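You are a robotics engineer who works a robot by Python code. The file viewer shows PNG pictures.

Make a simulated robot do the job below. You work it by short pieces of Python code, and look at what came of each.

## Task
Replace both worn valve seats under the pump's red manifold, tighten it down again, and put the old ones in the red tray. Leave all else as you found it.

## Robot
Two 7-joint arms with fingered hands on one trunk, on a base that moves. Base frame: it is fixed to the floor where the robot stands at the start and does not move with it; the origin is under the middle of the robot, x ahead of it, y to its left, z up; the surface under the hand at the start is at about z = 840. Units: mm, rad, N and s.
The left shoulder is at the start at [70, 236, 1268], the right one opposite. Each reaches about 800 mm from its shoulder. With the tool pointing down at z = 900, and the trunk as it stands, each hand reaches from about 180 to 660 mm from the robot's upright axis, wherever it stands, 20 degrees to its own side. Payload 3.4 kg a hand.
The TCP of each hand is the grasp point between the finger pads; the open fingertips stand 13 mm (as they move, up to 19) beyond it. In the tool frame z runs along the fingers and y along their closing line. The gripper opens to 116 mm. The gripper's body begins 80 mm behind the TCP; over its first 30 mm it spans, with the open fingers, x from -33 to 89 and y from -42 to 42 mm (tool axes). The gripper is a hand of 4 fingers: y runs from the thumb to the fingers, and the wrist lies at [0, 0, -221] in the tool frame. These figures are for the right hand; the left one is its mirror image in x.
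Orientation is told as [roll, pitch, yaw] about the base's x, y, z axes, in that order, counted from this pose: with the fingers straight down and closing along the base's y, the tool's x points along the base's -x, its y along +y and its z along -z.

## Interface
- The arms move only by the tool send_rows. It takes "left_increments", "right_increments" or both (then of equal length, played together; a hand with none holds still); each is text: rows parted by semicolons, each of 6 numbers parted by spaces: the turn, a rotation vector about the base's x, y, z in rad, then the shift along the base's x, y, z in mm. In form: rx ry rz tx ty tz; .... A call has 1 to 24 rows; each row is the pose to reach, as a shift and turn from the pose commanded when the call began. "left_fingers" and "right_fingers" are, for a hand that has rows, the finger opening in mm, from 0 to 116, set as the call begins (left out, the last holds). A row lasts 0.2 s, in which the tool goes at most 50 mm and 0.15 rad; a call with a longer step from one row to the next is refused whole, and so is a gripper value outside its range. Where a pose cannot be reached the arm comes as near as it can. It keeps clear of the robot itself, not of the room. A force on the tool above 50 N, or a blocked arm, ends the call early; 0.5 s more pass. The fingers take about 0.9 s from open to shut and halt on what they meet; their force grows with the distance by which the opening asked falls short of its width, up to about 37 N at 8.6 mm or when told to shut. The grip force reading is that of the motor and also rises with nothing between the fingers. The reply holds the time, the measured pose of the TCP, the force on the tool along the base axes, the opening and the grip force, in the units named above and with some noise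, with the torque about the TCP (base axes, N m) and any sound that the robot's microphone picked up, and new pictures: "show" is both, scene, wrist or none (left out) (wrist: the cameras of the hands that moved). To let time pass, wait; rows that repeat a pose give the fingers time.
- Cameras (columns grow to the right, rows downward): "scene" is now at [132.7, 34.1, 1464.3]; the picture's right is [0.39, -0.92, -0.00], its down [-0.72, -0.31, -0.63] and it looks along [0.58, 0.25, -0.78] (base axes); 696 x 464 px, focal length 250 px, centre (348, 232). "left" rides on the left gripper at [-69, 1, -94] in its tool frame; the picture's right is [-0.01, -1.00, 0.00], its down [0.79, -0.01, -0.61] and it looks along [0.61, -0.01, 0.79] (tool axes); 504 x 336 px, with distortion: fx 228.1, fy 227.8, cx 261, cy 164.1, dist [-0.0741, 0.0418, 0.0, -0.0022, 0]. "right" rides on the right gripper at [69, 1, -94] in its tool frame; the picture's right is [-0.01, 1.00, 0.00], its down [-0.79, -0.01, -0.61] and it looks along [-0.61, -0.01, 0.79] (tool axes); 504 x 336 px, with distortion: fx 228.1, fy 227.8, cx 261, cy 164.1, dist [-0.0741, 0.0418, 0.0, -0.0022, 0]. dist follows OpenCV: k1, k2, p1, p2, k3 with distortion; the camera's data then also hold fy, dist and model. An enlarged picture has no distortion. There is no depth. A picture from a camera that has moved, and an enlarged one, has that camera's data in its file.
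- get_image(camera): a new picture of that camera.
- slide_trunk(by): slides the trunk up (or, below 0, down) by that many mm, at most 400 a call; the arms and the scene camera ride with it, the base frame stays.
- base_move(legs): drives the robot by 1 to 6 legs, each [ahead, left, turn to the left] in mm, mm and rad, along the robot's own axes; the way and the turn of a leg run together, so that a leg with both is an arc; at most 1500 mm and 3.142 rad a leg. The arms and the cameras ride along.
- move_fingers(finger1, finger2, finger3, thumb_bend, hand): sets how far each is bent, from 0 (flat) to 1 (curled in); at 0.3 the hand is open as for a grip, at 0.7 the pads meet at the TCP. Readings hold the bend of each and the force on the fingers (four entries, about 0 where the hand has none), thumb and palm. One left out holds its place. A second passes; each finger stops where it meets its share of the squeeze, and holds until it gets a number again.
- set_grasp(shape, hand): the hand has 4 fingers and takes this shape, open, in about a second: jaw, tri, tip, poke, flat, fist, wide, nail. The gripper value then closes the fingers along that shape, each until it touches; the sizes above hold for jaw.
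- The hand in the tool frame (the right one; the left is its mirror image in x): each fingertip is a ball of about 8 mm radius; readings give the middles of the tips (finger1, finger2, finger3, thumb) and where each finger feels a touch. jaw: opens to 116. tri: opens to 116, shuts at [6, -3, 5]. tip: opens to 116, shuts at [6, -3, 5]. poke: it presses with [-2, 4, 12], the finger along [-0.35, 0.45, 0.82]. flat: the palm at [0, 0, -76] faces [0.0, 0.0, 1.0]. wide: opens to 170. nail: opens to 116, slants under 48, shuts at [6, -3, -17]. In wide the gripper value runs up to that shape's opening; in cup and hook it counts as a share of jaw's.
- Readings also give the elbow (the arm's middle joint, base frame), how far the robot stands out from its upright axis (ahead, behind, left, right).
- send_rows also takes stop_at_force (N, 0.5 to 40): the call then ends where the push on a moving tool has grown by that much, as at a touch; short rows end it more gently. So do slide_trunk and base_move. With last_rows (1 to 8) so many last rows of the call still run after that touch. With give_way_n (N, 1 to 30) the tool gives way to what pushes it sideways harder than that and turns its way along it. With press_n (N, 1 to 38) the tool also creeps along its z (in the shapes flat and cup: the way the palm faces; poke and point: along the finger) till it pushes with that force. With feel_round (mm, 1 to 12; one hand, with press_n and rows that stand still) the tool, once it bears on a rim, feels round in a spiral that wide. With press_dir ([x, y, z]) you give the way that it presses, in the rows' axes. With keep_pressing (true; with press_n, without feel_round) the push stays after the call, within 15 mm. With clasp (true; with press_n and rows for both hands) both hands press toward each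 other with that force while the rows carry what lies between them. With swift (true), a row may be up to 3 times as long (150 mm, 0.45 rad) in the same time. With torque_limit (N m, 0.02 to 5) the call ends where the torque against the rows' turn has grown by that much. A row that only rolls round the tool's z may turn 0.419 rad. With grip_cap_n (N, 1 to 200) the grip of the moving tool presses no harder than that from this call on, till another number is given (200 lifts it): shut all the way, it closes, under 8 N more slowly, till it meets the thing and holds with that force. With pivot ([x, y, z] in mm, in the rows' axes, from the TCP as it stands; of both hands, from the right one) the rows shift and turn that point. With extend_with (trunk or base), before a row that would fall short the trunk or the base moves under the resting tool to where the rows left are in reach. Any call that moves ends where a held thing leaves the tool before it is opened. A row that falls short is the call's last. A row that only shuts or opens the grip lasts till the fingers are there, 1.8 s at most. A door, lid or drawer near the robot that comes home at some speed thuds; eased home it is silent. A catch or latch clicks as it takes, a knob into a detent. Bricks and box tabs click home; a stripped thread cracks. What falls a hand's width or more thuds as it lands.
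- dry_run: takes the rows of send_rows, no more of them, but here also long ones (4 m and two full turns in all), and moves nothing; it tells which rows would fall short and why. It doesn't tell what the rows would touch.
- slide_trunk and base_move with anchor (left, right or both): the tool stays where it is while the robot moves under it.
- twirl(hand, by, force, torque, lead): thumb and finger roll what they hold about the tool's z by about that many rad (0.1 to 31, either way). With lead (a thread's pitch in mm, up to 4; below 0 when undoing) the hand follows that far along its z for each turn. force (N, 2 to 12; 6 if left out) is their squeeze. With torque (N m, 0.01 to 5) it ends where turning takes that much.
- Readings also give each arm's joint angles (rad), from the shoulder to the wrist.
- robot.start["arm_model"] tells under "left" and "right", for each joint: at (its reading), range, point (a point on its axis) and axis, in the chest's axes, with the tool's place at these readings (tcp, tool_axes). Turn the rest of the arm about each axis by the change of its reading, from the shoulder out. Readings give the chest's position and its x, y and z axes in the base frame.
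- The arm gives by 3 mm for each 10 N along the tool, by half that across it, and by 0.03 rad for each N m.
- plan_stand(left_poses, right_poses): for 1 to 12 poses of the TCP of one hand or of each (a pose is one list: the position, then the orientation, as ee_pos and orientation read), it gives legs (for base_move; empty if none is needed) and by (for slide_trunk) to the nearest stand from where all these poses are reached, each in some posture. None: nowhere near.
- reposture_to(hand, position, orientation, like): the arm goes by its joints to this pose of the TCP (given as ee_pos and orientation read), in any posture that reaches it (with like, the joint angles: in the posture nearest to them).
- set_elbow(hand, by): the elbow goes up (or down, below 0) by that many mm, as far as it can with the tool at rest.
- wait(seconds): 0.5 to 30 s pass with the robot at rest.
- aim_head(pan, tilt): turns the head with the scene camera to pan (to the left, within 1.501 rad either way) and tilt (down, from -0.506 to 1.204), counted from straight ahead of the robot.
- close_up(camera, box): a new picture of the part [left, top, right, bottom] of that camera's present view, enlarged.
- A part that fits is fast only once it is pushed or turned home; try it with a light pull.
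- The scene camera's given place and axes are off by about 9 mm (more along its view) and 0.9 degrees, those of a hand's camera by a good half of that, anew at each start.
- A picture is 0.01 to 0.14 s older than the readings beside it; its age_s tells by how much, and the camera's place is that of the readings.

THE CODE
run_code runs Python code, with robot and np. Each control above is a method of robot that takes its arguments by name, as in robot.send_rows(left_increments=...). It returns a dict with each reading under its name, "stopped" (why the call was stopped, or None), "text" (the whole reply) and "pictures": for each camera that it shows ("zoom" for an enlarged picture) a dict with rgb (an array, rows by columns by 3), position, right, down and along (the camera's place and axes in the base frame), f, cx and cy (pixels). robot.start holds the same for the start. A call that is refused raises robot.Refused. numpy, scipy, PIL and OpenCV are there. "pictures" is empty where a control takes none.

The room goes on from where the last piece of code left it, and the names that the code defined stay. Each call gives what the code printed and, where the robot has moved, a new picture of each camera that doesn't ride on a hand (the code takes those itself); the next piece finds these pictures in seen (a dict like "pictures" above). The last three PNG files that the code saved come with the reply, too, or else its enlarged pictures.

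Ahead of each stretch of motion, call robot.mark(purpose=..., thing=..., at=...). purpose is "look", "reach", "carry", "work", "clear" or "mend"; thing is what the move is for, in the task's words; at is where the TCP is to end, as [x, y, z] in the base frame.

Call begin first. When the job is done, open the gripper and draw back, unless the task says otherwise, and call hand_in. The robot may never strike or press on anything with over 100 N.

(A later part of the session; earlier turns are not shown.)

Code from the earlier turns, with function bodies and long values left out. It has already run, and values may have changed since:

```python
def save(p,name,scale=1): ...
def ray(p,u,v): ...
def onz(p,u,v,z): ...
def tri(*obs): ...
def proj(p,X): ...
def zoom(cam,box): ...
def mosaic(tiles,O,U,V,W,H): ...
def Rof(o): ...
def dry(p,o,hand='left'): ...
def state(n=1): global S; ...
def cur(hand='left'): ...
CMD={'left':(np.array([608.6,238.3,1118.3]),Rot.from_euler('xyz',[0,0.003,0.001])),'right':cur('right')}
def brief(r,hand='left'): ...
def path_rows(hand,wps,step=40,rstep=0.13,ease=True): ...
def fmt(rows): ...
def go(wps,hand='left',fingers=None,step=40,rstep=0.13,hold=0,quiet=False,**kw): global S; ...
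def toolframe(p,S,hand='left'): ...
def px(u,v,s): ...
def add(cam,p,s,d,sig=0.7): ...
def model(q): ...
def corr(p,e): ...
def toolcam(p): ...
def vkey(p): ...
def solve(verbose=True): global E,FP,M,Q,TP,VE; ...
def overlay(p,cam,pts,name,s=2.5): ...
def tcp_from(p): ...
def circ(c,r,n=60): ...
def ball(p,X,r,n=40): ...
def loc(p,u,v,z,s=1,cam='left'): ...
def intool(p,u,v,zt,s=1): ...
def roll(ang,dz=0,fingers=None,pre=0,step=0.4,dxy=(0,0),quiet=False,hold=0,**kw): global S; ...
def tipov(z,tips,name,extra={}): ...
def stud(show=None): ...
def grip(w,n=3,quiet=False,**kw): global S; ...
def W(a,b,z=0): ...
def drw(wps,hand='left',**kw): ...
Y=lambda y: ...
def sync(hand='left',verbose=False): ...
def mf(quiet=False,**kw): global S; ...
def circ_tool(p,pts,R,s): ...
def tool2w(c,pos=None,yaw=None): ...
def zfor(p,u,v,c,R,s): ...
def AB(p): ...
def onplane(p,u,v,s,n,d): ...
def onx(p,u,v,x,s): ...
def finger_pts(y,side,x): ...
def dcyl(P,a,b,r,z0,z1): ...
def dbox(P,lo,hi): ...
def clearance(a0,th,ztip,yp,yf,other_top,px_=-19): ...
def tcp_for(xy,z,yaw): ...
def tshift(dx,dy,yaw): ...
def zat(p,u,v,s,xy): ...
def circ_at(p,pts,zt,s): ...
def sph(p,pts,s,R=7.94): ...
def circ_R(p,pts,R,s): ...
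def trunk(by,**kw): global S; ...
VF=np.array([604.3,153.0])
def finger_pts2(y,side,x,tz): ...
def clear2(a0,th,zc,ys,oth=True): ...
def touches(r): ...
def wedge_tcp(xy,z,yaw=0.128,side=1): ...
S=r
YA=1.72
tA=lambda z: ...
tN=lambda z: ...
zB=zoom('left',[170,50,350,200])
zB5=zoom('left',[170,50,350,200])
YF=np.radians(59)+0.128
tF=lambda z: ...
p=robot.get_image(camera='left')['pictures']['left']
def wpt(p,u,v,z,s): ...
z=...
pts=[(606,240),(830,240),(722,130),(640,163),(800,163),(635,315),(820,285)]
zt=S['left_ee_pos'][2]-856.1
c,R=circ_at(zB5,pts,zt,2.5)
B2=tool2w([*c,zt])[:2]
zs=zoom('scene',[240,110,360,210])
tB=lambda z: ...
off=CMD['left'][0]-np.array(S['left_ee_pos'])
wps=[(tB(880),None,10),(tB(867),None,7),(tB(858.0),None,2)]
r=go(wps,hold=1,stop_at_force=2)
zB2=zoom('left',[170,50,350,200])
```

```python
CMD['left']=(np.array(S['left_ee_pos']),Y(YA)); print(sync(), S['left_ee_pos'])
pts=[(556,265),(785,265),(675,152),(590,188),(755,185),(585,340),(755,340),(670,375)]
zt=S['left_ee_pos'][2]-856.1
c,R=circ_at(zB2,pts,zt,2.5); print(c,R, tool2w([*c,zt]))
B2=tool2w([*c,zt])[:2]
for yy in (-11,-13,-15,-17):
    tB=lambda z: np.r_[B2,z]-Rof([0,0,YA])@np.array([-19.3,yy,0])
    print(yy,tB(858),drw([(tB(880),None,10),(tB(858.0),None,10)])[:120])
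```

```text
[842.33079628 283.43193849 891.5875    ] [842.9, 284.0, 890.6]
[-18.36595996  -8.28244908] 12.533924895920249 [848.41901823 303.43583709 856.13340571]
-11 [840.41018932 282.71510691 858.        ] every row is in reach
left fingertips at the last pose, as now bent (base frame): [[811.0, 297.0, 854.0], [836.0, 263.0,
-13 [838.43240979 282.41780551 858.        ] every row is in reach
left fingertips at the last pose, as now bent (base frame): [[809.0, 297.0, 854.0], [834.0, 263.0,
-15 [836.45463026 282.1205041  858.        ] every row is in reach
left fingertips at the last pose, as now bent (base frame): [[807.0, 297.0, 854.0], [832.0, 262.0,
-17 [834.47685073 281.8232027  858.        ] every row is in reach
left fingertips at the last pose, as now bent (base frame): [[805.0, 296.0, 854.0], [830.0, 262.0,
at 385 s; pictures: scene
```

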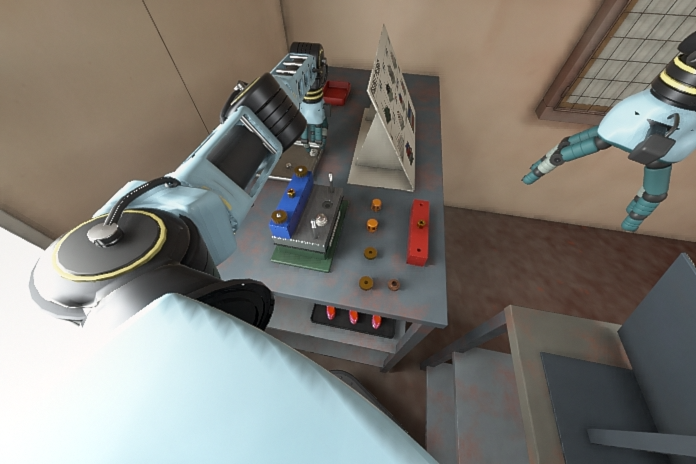

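```python
tB=lambda z: np.r_[B2,z]-Rof([0,0,YA])@np.array([-19.3,-14,0])
robot.mark(purpose='mend',thing='new valve seat (far)',at=tB(858).tolist())
r=mf(thumb_bend=0.495)
r=go([(tB(878),None,8),(tB(867),None,6),(tB(858.2),None,2)],hold=1,stop_at_force=2); print(r['left_fingertips'],touches(r))
zB2=zoom('left',[170,50,350,200]); save(zB2,'a.png',2.5)
```

```text
t 385.4 stopped: None | ee_pos=[843.1, 283.9, 890.6] orientation=[-0.005, -0.001, 1.724] contact_force=[-0.6, -0.4, -0.2] wrist_torque=[0.02, 0.03, -0.01] grip_width=50.1 gripper_force=0.1 finger forces=[0.1, 0.0, 0.1, 0.0, 0.0, 0.1]
    [[-18.7, 25.9, 4.1], [18.5, 7.0, 4.1], [19.3, -6.6, 4.2], [-19.0, -38.6, 4.7]] [0.57, 0.71, 0.7, 0.49] []
t 388.1 stopped: None | ee_pos=[837.7, 281.9, 857.3] orientation=[-0.005, -0.001, 1.722] contact_force=[0.1, 0.1, -1.0] wrist_torque=[0.01, 0.0, 0.0] grip_width=50.1 gripper_force=0.1 finger forces=[0.0, 0.0, 0.0, 0.0, 0.1, 0.0]
    ["left joints allow a turn about the tool's z of: [2.967, -2.967]"]
[[-18.7, 25.9, 4.1], [18.5, 7.0, 4.1], [19.3, -6.6, 4.2], [-19.0, -38.6, 4.7]] []
at 388 s; pictures: scene, a.png
```

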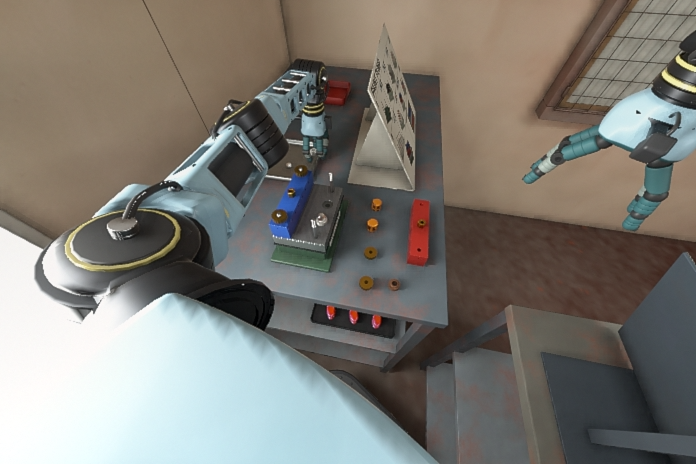

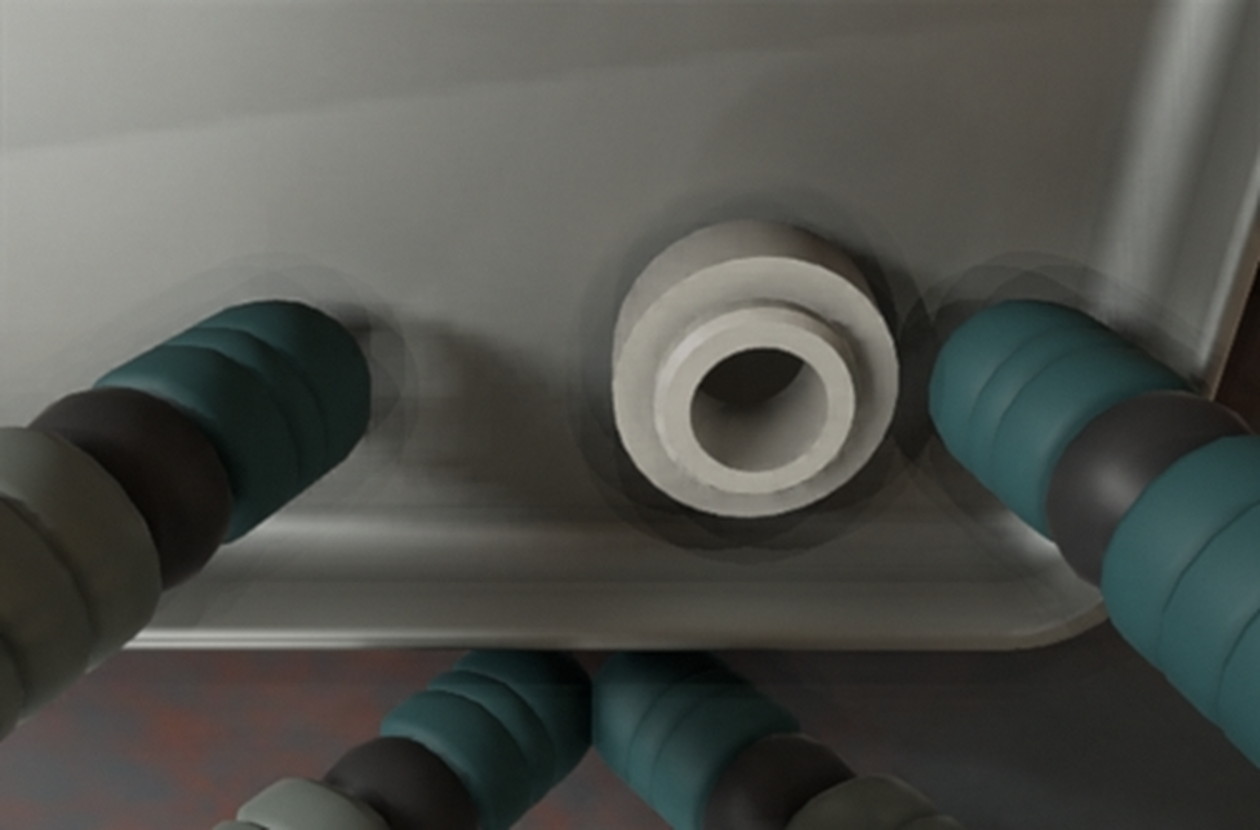

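```python
r=mf(thumb_bend=0.605)
zB3=zoom('left',[170,50,350,200]); save(zB3,'a.png',2.5)
```

```text
t 388.9 stopped: None | ee_pos=[837.5, 282.1, 857.1] orientation=[-0.005, -0.001, 1.724] contact_force=[0.2, -0.4, 0.5] wrist_torque=[0.0, -0.02, 0.0] grip_width=34.4 gripper_force=0.0 finger forces=[0.1, 0.0, 0.0, 0.0, 0.0, 0.0]
    [[-18.7, 25.9, 4.1], [18.5, 7.0, 4.1], [19.3, -6.6, 4.2], [-19.5, -23.0, 5.8]] [0.57, 0.71, 0.7, 0.6] []
at 389 s; pictures: scene, a.png
```

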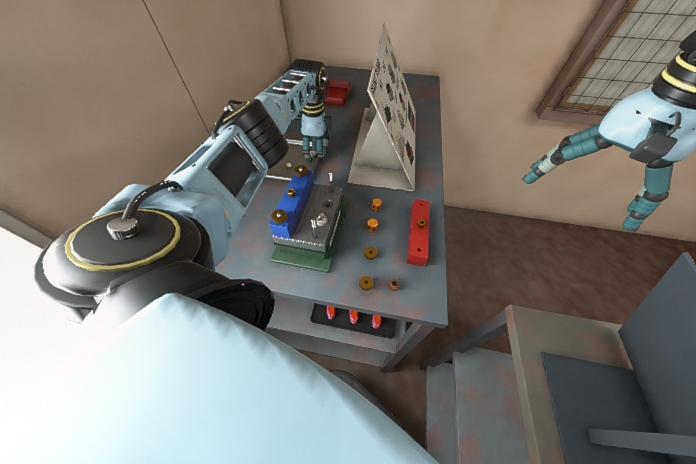

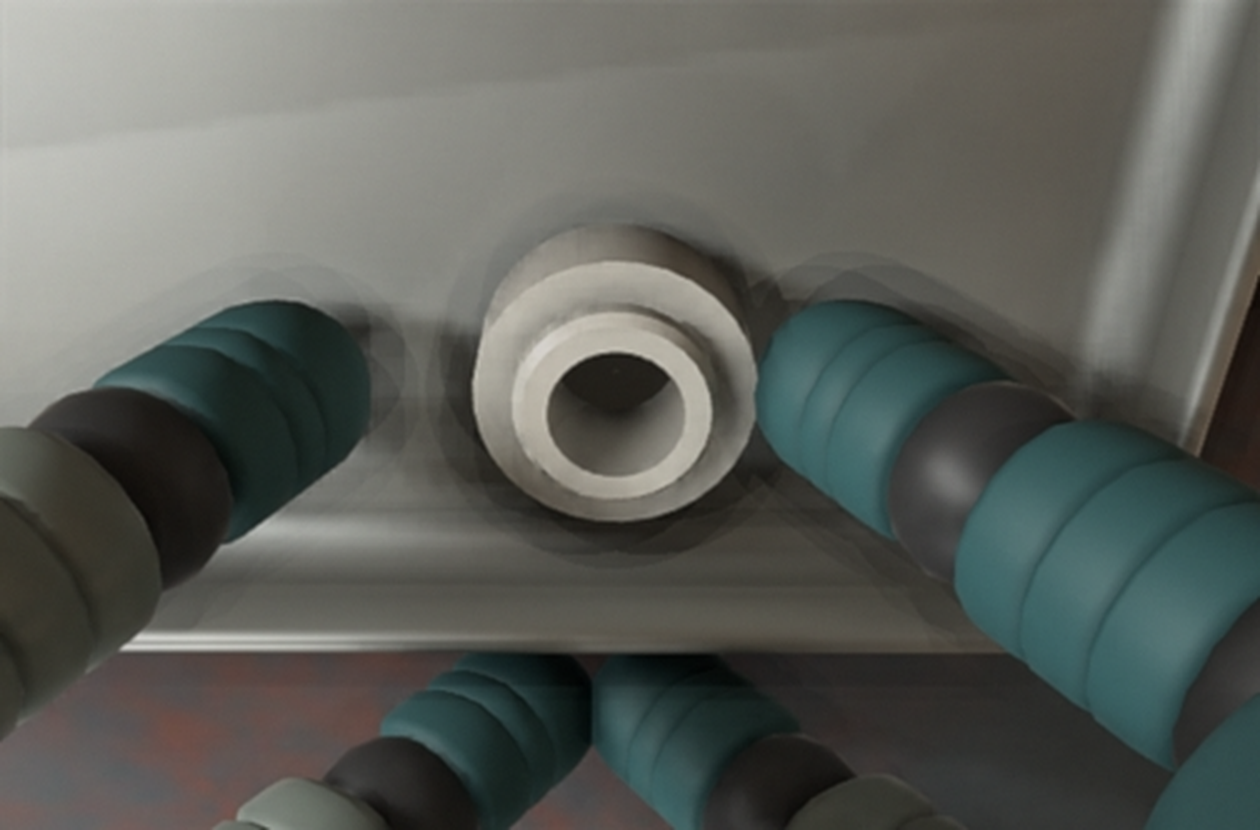

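```python
r=mf(finger1=0.64,thumb_bend=0.64)
robot.mark(purpose='carry',thing='new valve seat (far)',at=tcp_for(VF,929,YF).tolist())
if min(r['left_finger forces'][0],r['left_finger forces'][4])>3:
    p0=CMD['left'][0]
    r=go([(p0+[0,0,6],None,3),(p0+[-3,0,30],None,9)]); print(touches(r))
zB4=zoom('left',[170,50,350,200]); save(zB4,'b.png',2.5)
```

```text
t 390.2 stopped: None | ee_pos=[836.2, 280.9, 859.2] orientation=[-0.004, -0.003, 1.724] contact_force=[-0.1, 0.3, 1.4] wrist_torque=[0.03, -0.01, 0.01] grip_width=20.3 gripper_force=8.4 finger forces=[9.0, 0.1, 0.0, 0.1, 7.4, 0.1]
    [[-18.9, 18.2, 5.0], [18.5, 7.0, 4.1], [19.3, -6.6, 4.2], [-19.3, -18.9, 4.9]] [0.63, 0.71, 0.7, 0.64] ['left_touch: [[-19.1, 13.2, 6.7], -, -, [-19.0, -11.6, 5.1]]']
t 391.7 stopped: None | ee_pos=[834.1, 282.5, 887.2] orientation=[-0.005, -0.001, 1.724] contact_force=[1.4, -0.5, 0.5] wrist_torque=[-0.01, 0.0, 0.07] grip_width=20.9 gripper_force=5.8 finger forces=[5.4, 0.1, 0.0, 0.1, 5.4, 0.0]
    ["left joints allow a turn about the tool's z of: [3.142, -2.793]"]
['left_touch: [[-19.3, 13.3, 5.6], -, -, [-18.9, -10.4, 5.1]]']
at 392 s; pictures: scene, b.png
```

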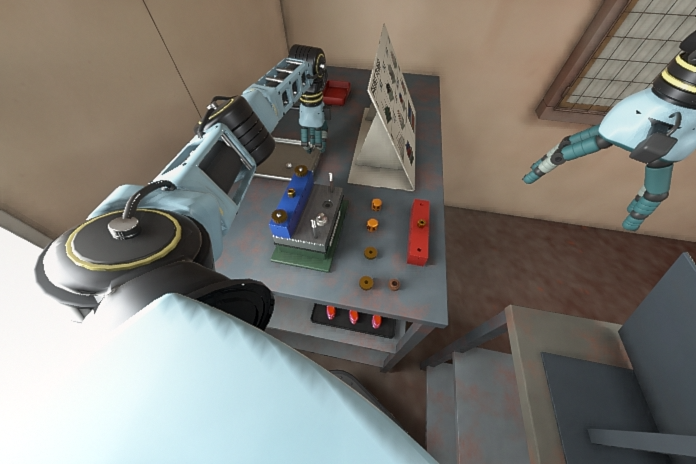

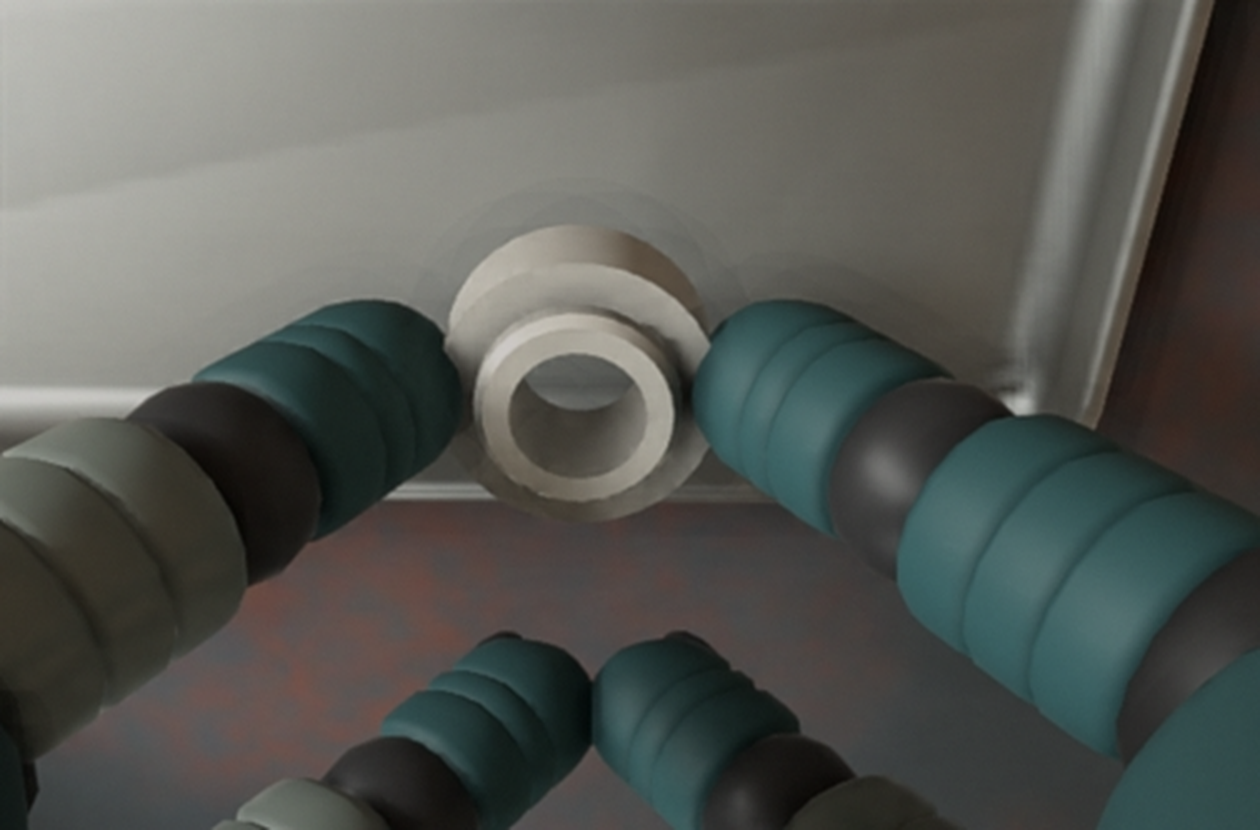

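```python
r=trunk(102); print(touches(r))
tF=lambda z: np.r_[VF,z]-Rof([0,0,YF])@np.array([-19.6,1.0,0])
if not r['stopped'] and min(r['left_finger forces'][0],r['left_finger forces'][4])>3:
    p0=CMD['left'][0]
    wps=[(p0+[-20,-12,16],Y(YA-0.05),22),(tF(1012)+[35,20,0],Y(YF+0.08),36),(tF(1000),Y(YF),24),(tF(952),Y(YF),20)]
    t=drw(wps); print(t)
    if t.startswith('every'):
        r=go(wps,hold=1); print(touches(r))
zB6=zoom('left',[170,50,350,200]); save(zB6,'a.png',2.5)
```

```text
t 393.5 stopped: None | ee_pos=[834.5, 280.9, 988.2] orientation=[-0.004, -0.001, 1.724] contact_force=[0.8, -0.5, -1.2] wrist_torque=[-0.01, -0.03, 0.0] grip_width=20.9 gripper_force=5.7 finger forces=[5.4, 0.0, 0.1, 0.0, 5.4, 0.0]
    [-775.0, 165.0] [124.2, -31.2, 1267.8] [522.7, 261.8, 1213.0] [0.5, 0.9, -0.5]
['left_touch: [[-19.1, 13.5, 4.6], -, -, [-19.3, -11.4, 5.1]]']
every row is in reach
left fingertips at the last pose, as now bent (base frame): [[587.0, 159.0, 946.0], [583.0, 119.0, 946.0], [596.0, 114.0, 947.0], [620.0, 145.0, 946.0]]
t 397.5 stopped: None | ee_pos=[597.9, 134.9, 951.6] orientation=[-0.005, 0.003, 1.158] contact_force=[-0.1, -0.2, 0.1] wrist_torque=[0.05, -0.01, -0.01] grip_width=20.4 gripper_force=5.3 finger forces=[5.1, 0.1, 0.0, 0.0, 5.1, 0.1]
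    ["left joints allow a turn about the tool's z of: [3.665, -2.269]"]
['left_touch: [[-19.3, 12.2, 4.9], -, -, [-19.4, -11.6, 5.4]]']
at 398 s; pictures: scene, a.png
```

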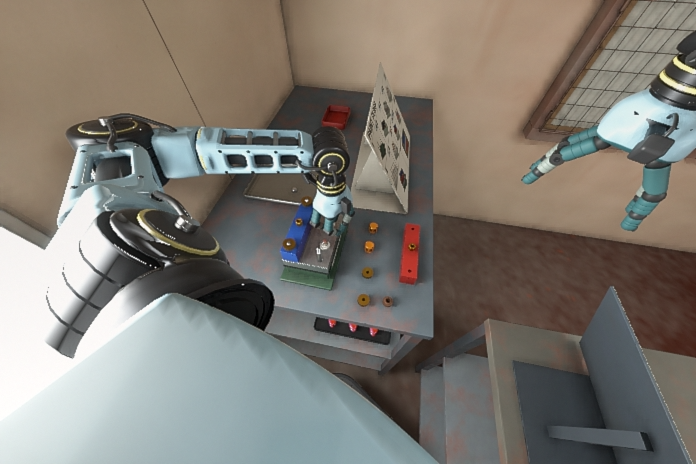

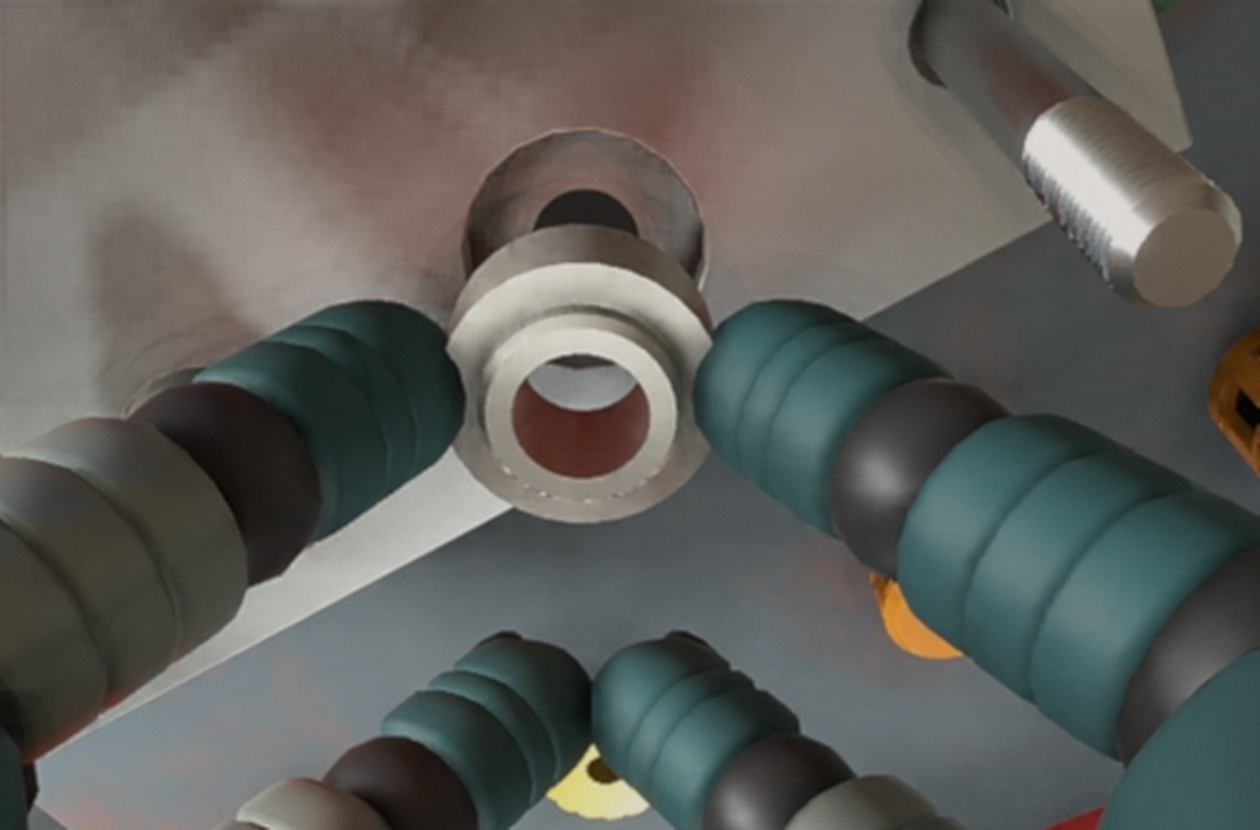

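```python
rim=[(461,248),(708,248),(582,128),(500,160),(665,158),(470,205),(698,203),(585,367)]
zt=951.6-915.5
c,R=circ_at(zB6,rim,zt,2.5); print('rim',c.round(2),round(R,2),tool2w([*c,zt]).round(1))
sh=[(580,263),(582,522),(447,348),(712,345),(480,297),(680,293),(470,470),(692,470)]
cs=circ_R(zB6,sh,12.45,2.5); print('seat',cs.round(2))
d=Rof([0,0,YF])@np.array([c[0]-cs[0],c[1]-cs[1],0]); print(d)
if np.linalg.norm(d)<3:
    p0=CMD['left'][0]
    r=go([(np.r_[(p0+d)[:2],940],None,7),(np.r_[(p0+d)[:2],933.5],None,4)],hold=1); print(touches(r))
    zB7=zoom('left',[215,75,290,150]); save(zB7,'a.png',2.5)
```

```text
rim [-19.45   1.12] 13.41 [604.8 153.  915.4]
seat [-19.74   0.76   1.5 ]
[-0.4444153  -0.12339615  0.        ]
t 398.7 stopped: None | ee_pos=[595.8, 134.0, 932.4] orientation=[-0.005, 0.003, 1.158] contact_force=[-0.7, 0.8, 0.6] wrist_torque=[-0.02, -0.03, 0.03] grip_width=20.4 gripper_force=4.8 finger forces=[5.1, 0.1, 0.1, 0.1, 5.1, 0.1]
    ["left joints allow a turn about the tool's z of: [3.665, -2.269]"]
['left_touch: [[-18.7, 11.7, 5.4], -, -, [-19.3, -12.2, 5.9]]']
at 399 s; pictures: scene, a.png
```

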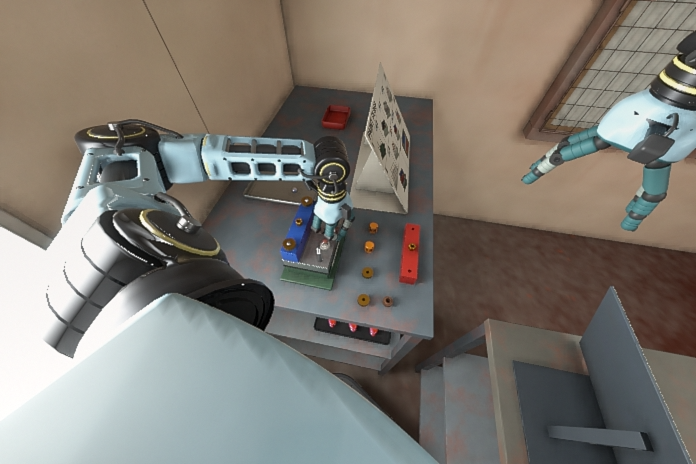

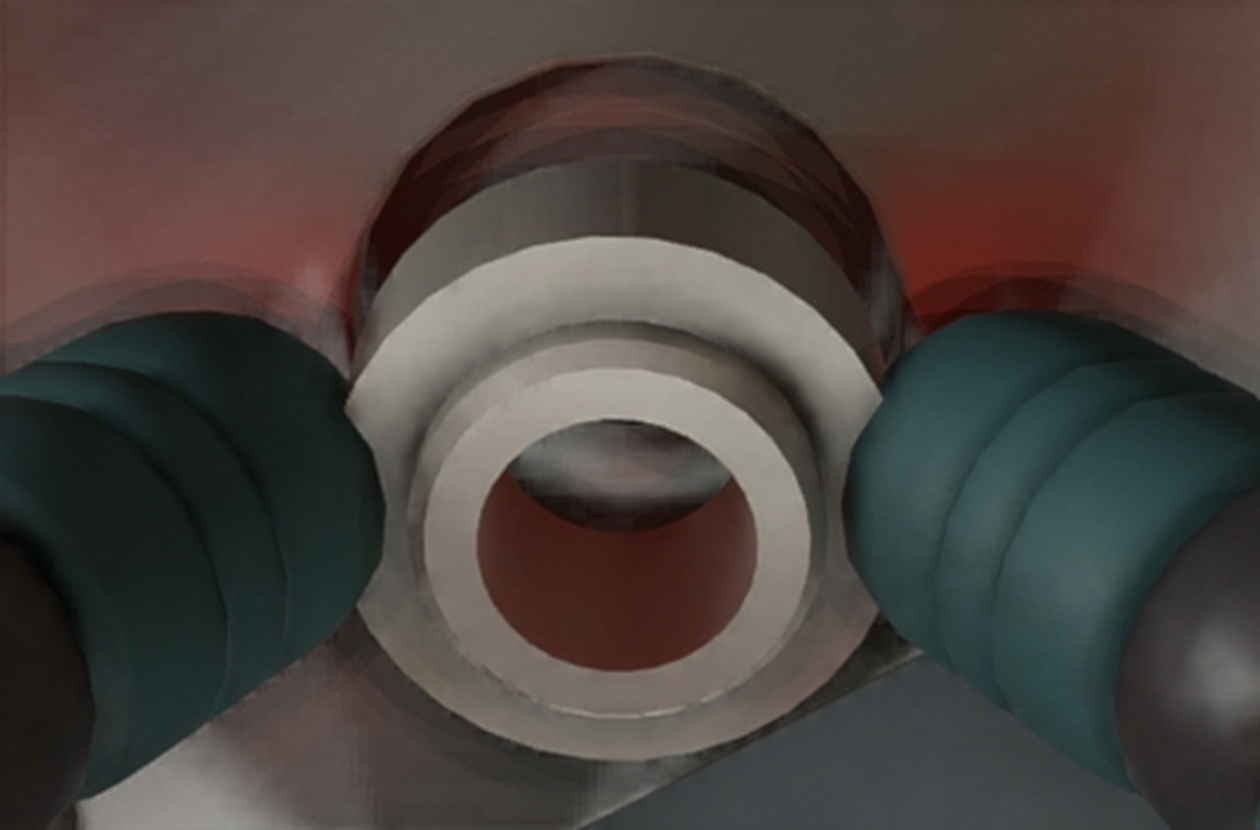

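```python
sh=[(615,236),(490,262),(745,264),(395,335),(835,338),(347,405),(883,402),(375,635),(860,635),(615,761)]
cs=circ_R(zB7,sh,12.5,2.5); print('seat',cs.round(2))
rim=[(640,55),(545,65),(735,78),(455,108),(805,125),(392,190),(865,195),(360,270),(895,275)]
for zt in (16.9,18.4): c,R=circ_at(zB7,rim,zt,2.5); print('rim',zt,c.round(2),R)
c,R=circ_at(zB7,rim,17.6,2.5)
d=Rof([0,0,YF])@np.array([c[0]-cs[0],c[1]-cs[1],0]); print(d, CMD['left'][0])
p0=CMD['left'][0]
if np.linalg.norm(d)<3.2:
    r=go([(np.r_[(p0+d)[:2],932.3],None,1.5)],hold=1)
    zB8=zoom('left',[215,75,290,150]); save(zB8,'a.png',2.5)
```

```text
seat [-19.28   0.8    2.  ]
rim 16.9 [-21.52   0.58] 12.823859260947607
rim 18.4 [-20.87   0.62] 12.99458742414075
[0.96710655 1.69034302 0.        ] [596.90391566 134.52355784 933.5       ]
t 399.3 stopped: None | ee_pos=[597.5, 135.2, 931.6] orientation=[-0.005, 0.003, 1.158] contact_force=[0.1, 1.0, 0.2] wrist_torque=[0.03, -0.02, -0.01] grip_width=20.4 gripper_force=5.0 finger forces=[5.2, 0.1, 0.0, 0.0, 5.0, 0.0]
    ["left joints allow a turn about the tool's z of: [3.665, -2.269]"]
at 399 s; pictures: scene, a.png
```

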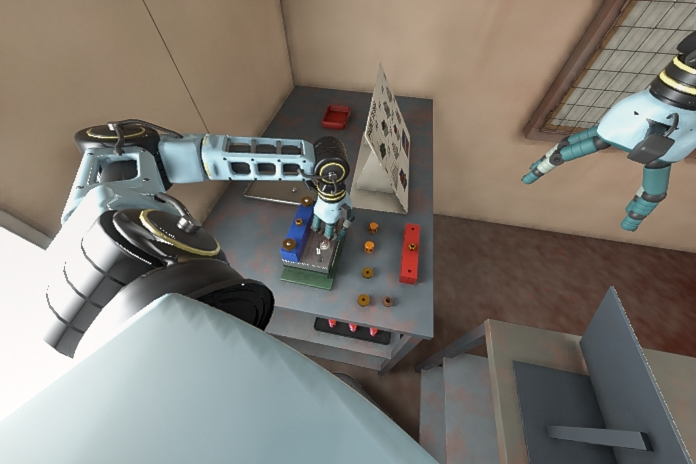

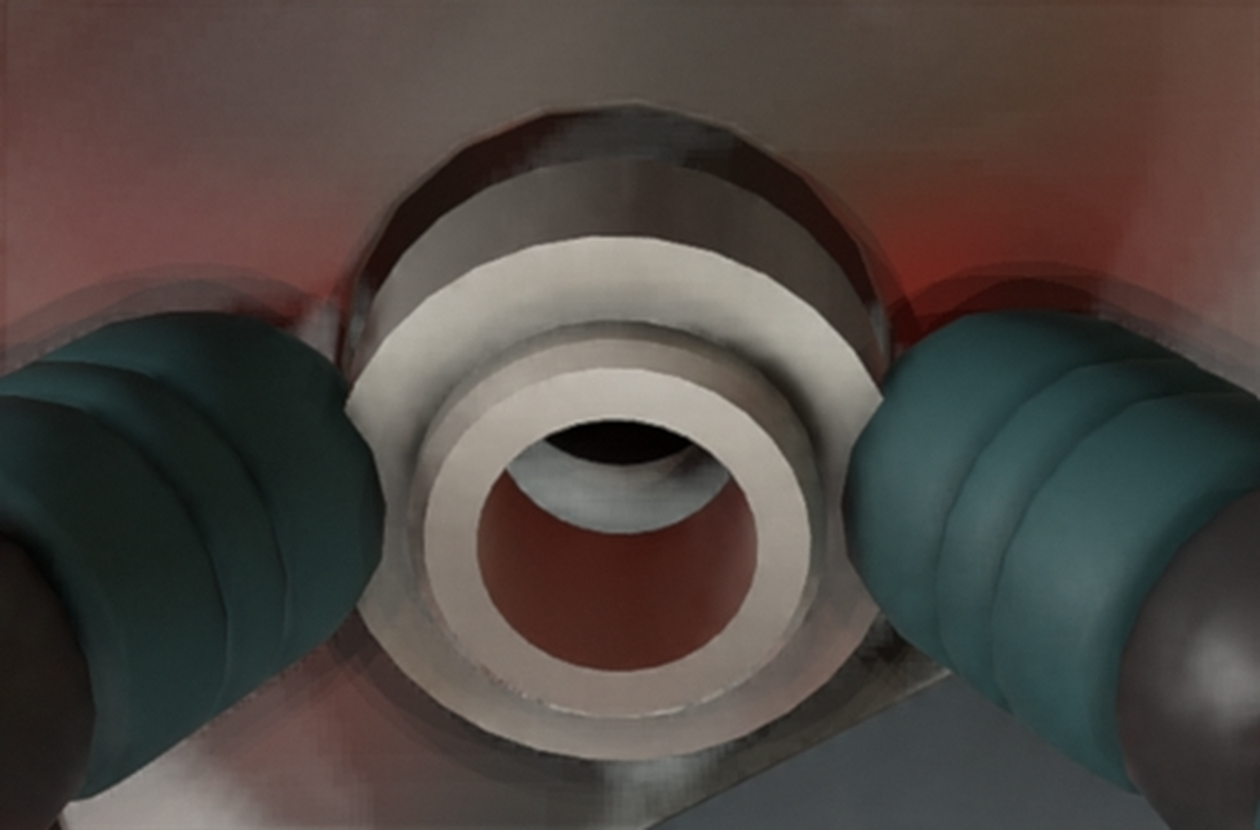

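```python
p0=CMD['left'][0]; d=Rof([0,0,YF])@np.array([-0.4,0,0])
r=go([(np.r_[(p0+d)[:2],931.5],None,1.2),(np.r_[(p0+d)[:2],926],None,0.8)],stop_at_force=1.5); print(touches(r))
CMD['left']=(CMD['left'][0],Y(YF)); print(sync())
zB9=zoom('left',[215,75,290,150]); save(zB9,'a.png',2.5)
robot.mark(purpose='clear',thing='new valve seat (far)',at=(CMD['left'][0]+[0,0,60]).tolist())
r=mf(finger1=0.59,thumb_bend=0.59)
zB10=zoom('left',[215,75,290,150]); save(zB10,'b.png',2.5)
```

```text
t 400.7 stopped: stopped in row 4 (left hand): the force on the tool changed by as much as was asked; the commanded pose now lies on the row's line, as far along as the tool got | ee_pos=[598.3, 135.7, 931.8] orientation=[-0.006, 0.0, 1.159] contact_force=[-1.8, 0.7, 5.2] wrist_torque=[0.17, 0.07, 0.05] grip_width=21.4 gripper_force=5.5 finger forces=[8.1, 0.1, 0.1, 0.1, 2.7, 0.0]
    ["left joints allow a turn about the tool's z of: [3.665, -2.269]", "stopped in row 4 (left hand): the force on the tool changed by as much as was asked; the commanded pose now lies on the row's line, as far along as the tool got"]
['left_touch: [[-18.0, 17.1, 12.8], -, -, [-19.6, -12.5, 5.9]]']
[597.76124786 135.53490284 929.9375    ]
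t 402.1 stopped: None | ee_pos=[596.2, 137.2, 933.8] orientation=[0.002, -0.004, 1.159] contact_force=[-3.0, 3.1, 10.6] wrist_torque=[0.35, 0.29, 0.02] grip_width=39.1 gripper_force=5.3 finger forces=[10.6, 0.0, 0.0, 0.1, 0.0, 0.0]
    [[-19.2, 27.8, 8.3], [18.5, 7.0, 4.1], [19.3, -6.6, 4.2], [-18.7, -25.6, 4.9]] [0.55, 0.71, 0.7, 0.59] ['left_touch: [[-17.4, 32.2, 17.9], -, -, -]']
at 402 s; pictures: scene, a.png, b.png
```

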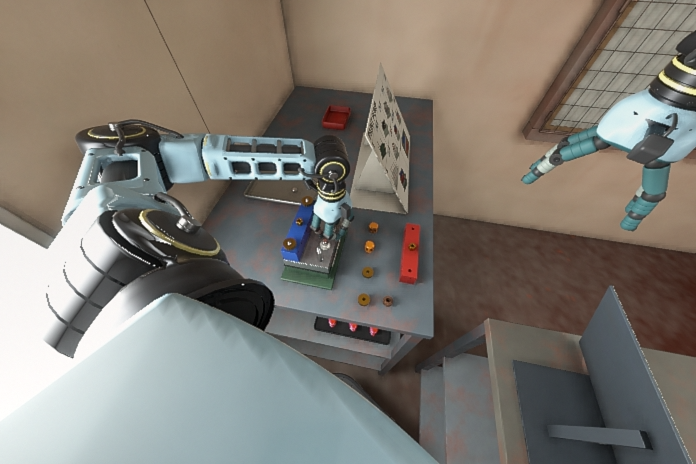

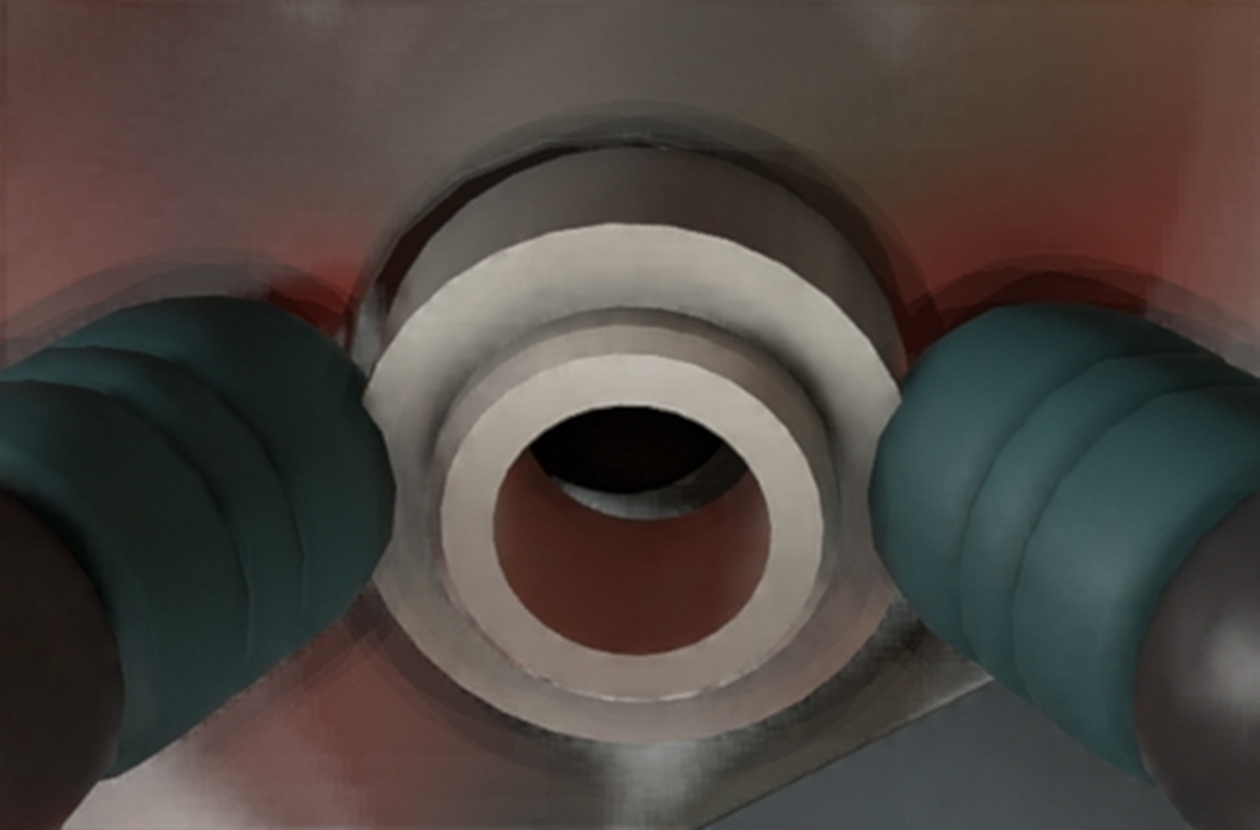

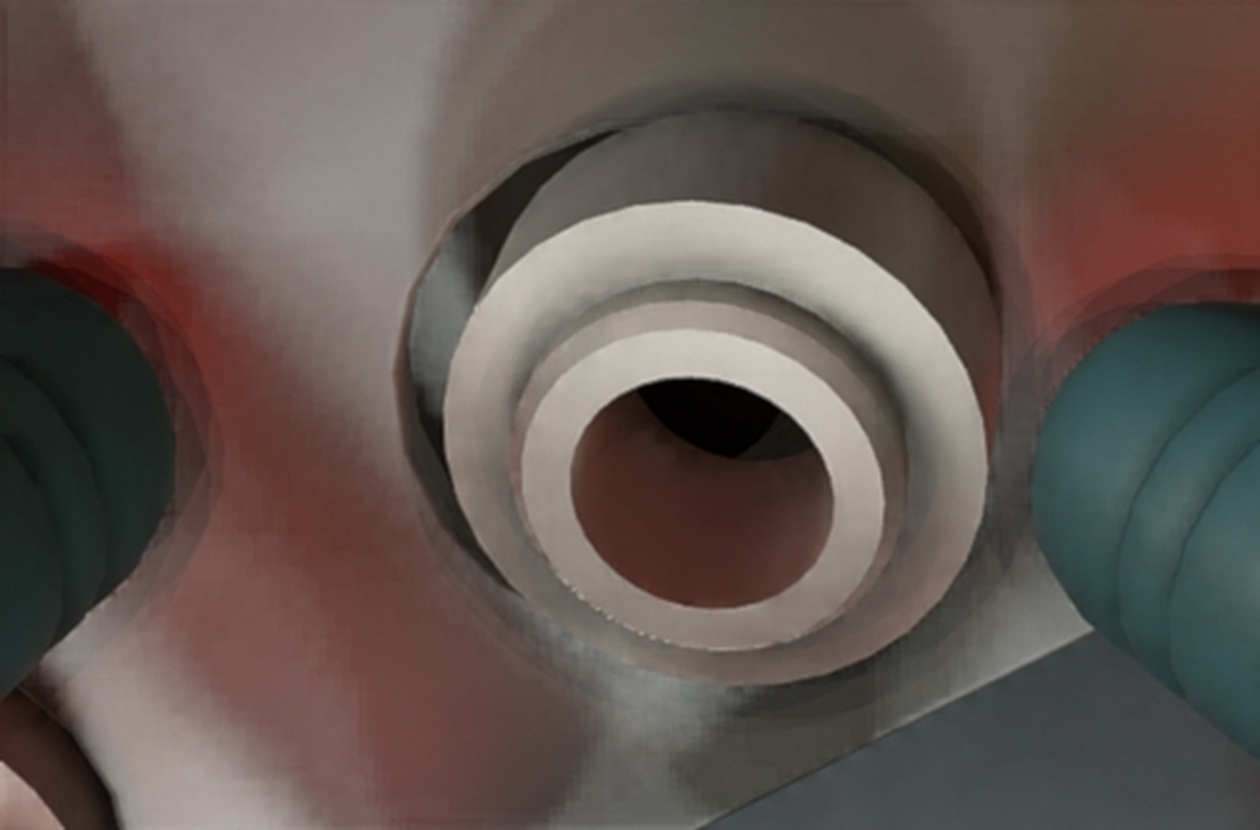

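```python
robot.mark(purpose='mend',thing='new valve seat (far)',at=(CMD['left'][0]+[0,0,5]).tolist())
p0=CMD['left'][0]
r=go([(p0+[0,0,5.5],None,3)],hold=1); print(r['left_fingertips'],touches(r))
zB11=zoom('left',[215,75,290,150]); save(zB11,'b.png',2.5)
```

```text
t 403.3 stopped: None | ee_pos=[598.7, 135.7, 935.4] orientation=[-0.007, -0.005, 1.158] contact_force=[0.2, 0.1, 0.5] wrist_torque=[-0.02, 0.03, -0.02] grip_width=26.7 gripper_force=0.1 finger forces=[0.1, 0.0, 0.0, 0.0, 0.0, 0.1]
    ["left joints allow a turn about the tool's z of: [3.665, -2.269]"]
[[-18.3, 16.5, 7.9], [18.5, 7.0, 4.1], [19.3, -6.6, 4.2], [-19.1, -25.2, 4.5]] []
at 403 s; pictures: scene, b.png
```

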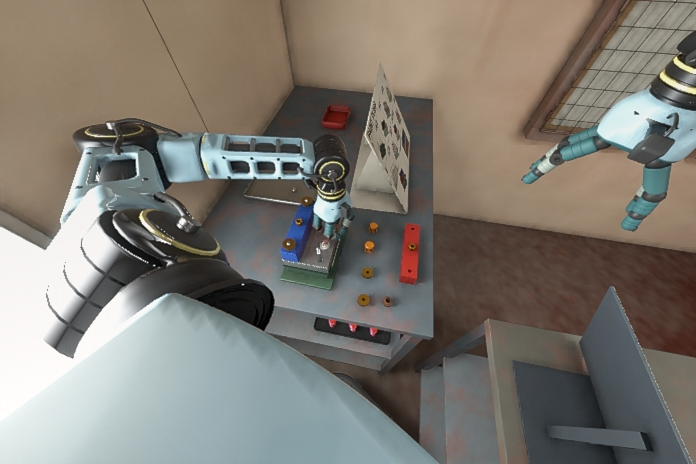

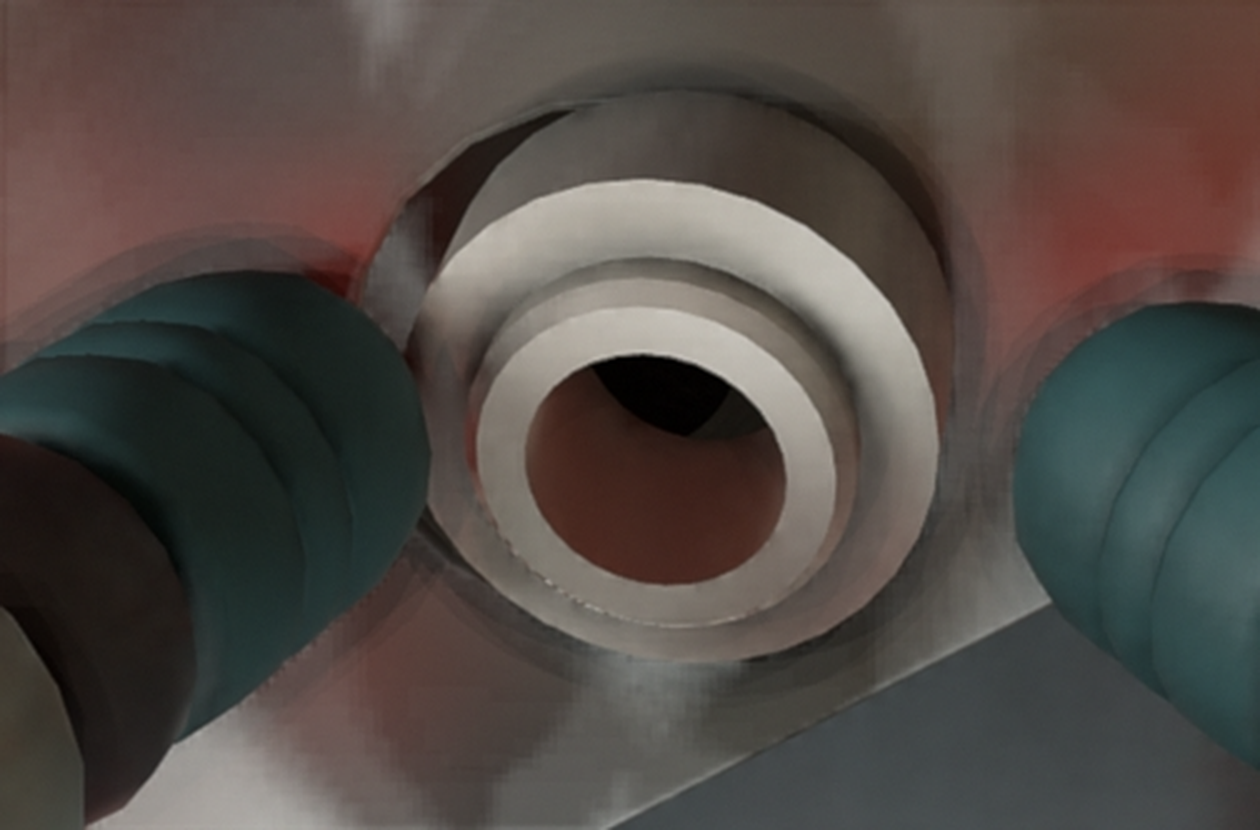

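```python
r=mf(finger1=0.575)
p0=CMD['left'][0]; ey=Rof([0,0,YF])@np.array([0,1.,0])
r=go([(p0+2*ey+[0,0,-2],None,2),(p0+6.0*ey+[0,0,-2],None,1.0)],hold=1,stop_at_force=3); print(r['left_fingertips'],touches(r))
zB12=zoom('left',[215,75,290,150]); save(zB12,'b.png',2.5)
```

```text
t 404.1 stopped: None | ee_pos=[598.5, 135.9, 935.5] orientation=[-0.007, -0.005, 1.158] contact_force=[0.6, -0.1, 0.9] wrist_torque=[-0.02, -0.02, 0.02] grip_width=35.3 gripper_force=0.0 finger forces=[0.0, 0.0, 0.1, 0.0, 0.0, 0.0]
    [[-19.1, 26.9, 5.6], [18.5, 7.0, 4.1], [19.3, -6.6, 4.2], [-18.9, -23.6, 3.4]] [0.57, 0.71, 0.7, 0.59] []
t 405.8 stopped: None | ee_pos=[593.5, 137.6, 933.8] orientation=[-0.007, -0.005, 1.158] contact_force=[0.8, 0.1, -0.3] wrist_torque=[0.0, -0.02, 0.0] grip_width=35.2 gripper_force=0.2 finger forces=[0.1, 0.0, 0.0, 0.1, 0.2, 0.0]
    ["left joints allow a turn about the tool's z of: [3.665, -2.269]"]
[[-19.8, 26.4, 5.3], [18.5, 7.0, 4.1], [19.3, -6.6, 4.2], [-18.9, -23.6, 3.4]] []
at 406 s; pictures: scene, b.png
```

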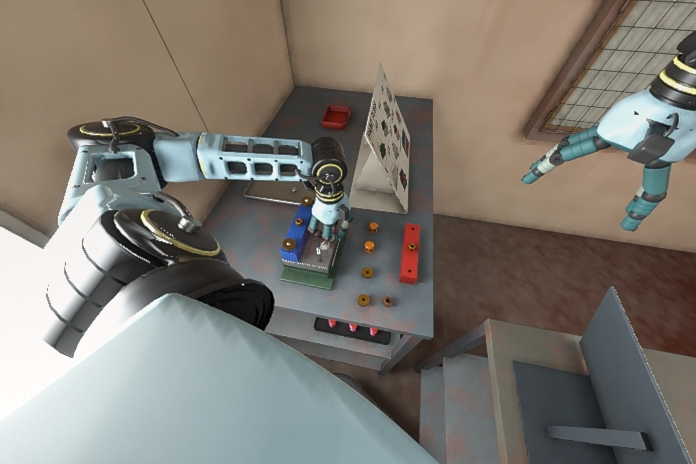

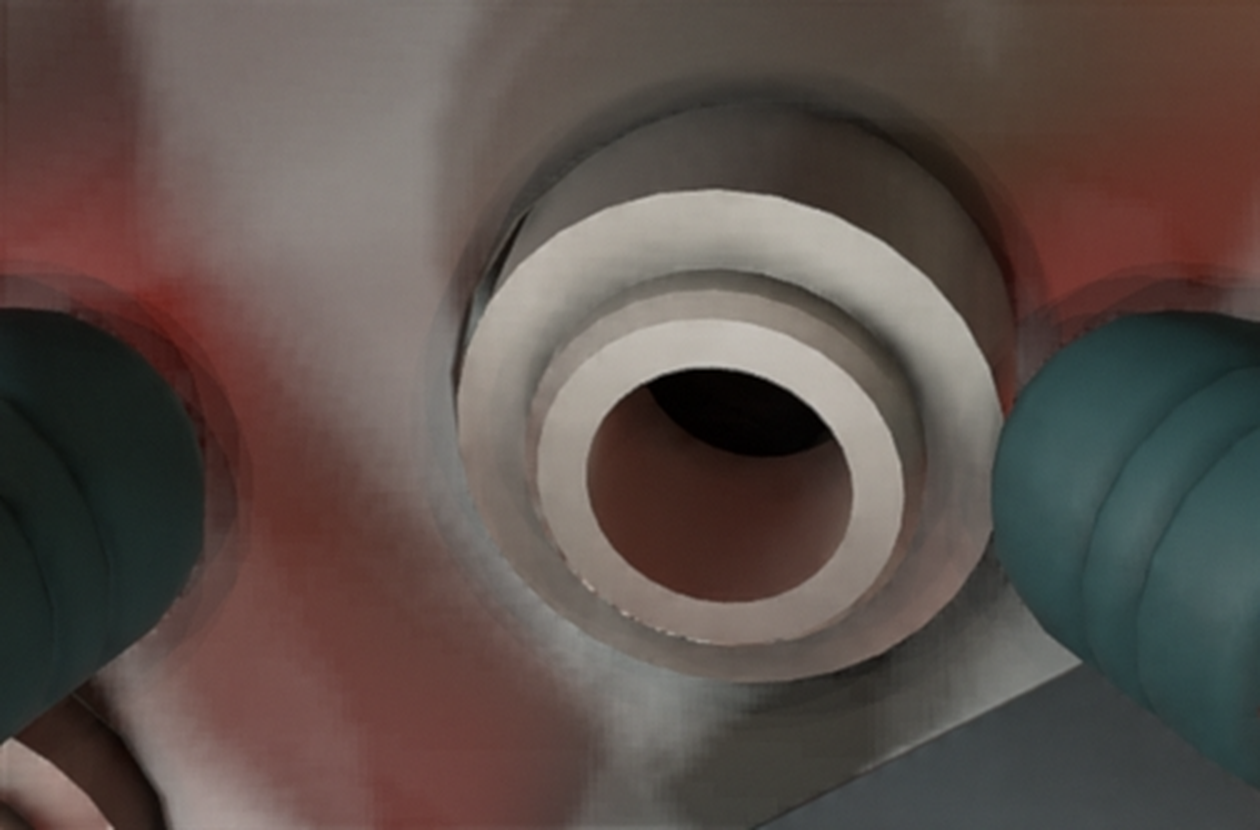

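```python
p0=CMD['left'][0]
r=go([(p0+1.2*ey+[0,0,-1.2],None,0.6)],hold=1,stop_at_force=3); print(r['left_fingertips'],touches(r))
zB13=zoom('left',[215,75,290,150]); save(zB13,'b.png',2.5)
```

```text
t 406.9 stopped: None | ee_pos=[591.5, 139.5, 930.5] orientation=[-0.007, -0.005, 1.158] contact_force=[-0.6, -0.2, 0.3] wrist_torque=[0.02, 0.0, -0.01] grip_width=35.2 gripper_force=0.0 finger forces=[0.0, 0.1, 0.0, 0.0, 0.0, 0.0]
    ["left joints allow a turn about the tool's z of: [3.665, -2.269]"]
[[-19.8, 26.4, 5.3], [18.5, 7.0, 4.1], [19.3, -6.6, 4.2], [-18.9, -23.6, 3.4]] []
at 407 s; pictures: scene, b.png
```

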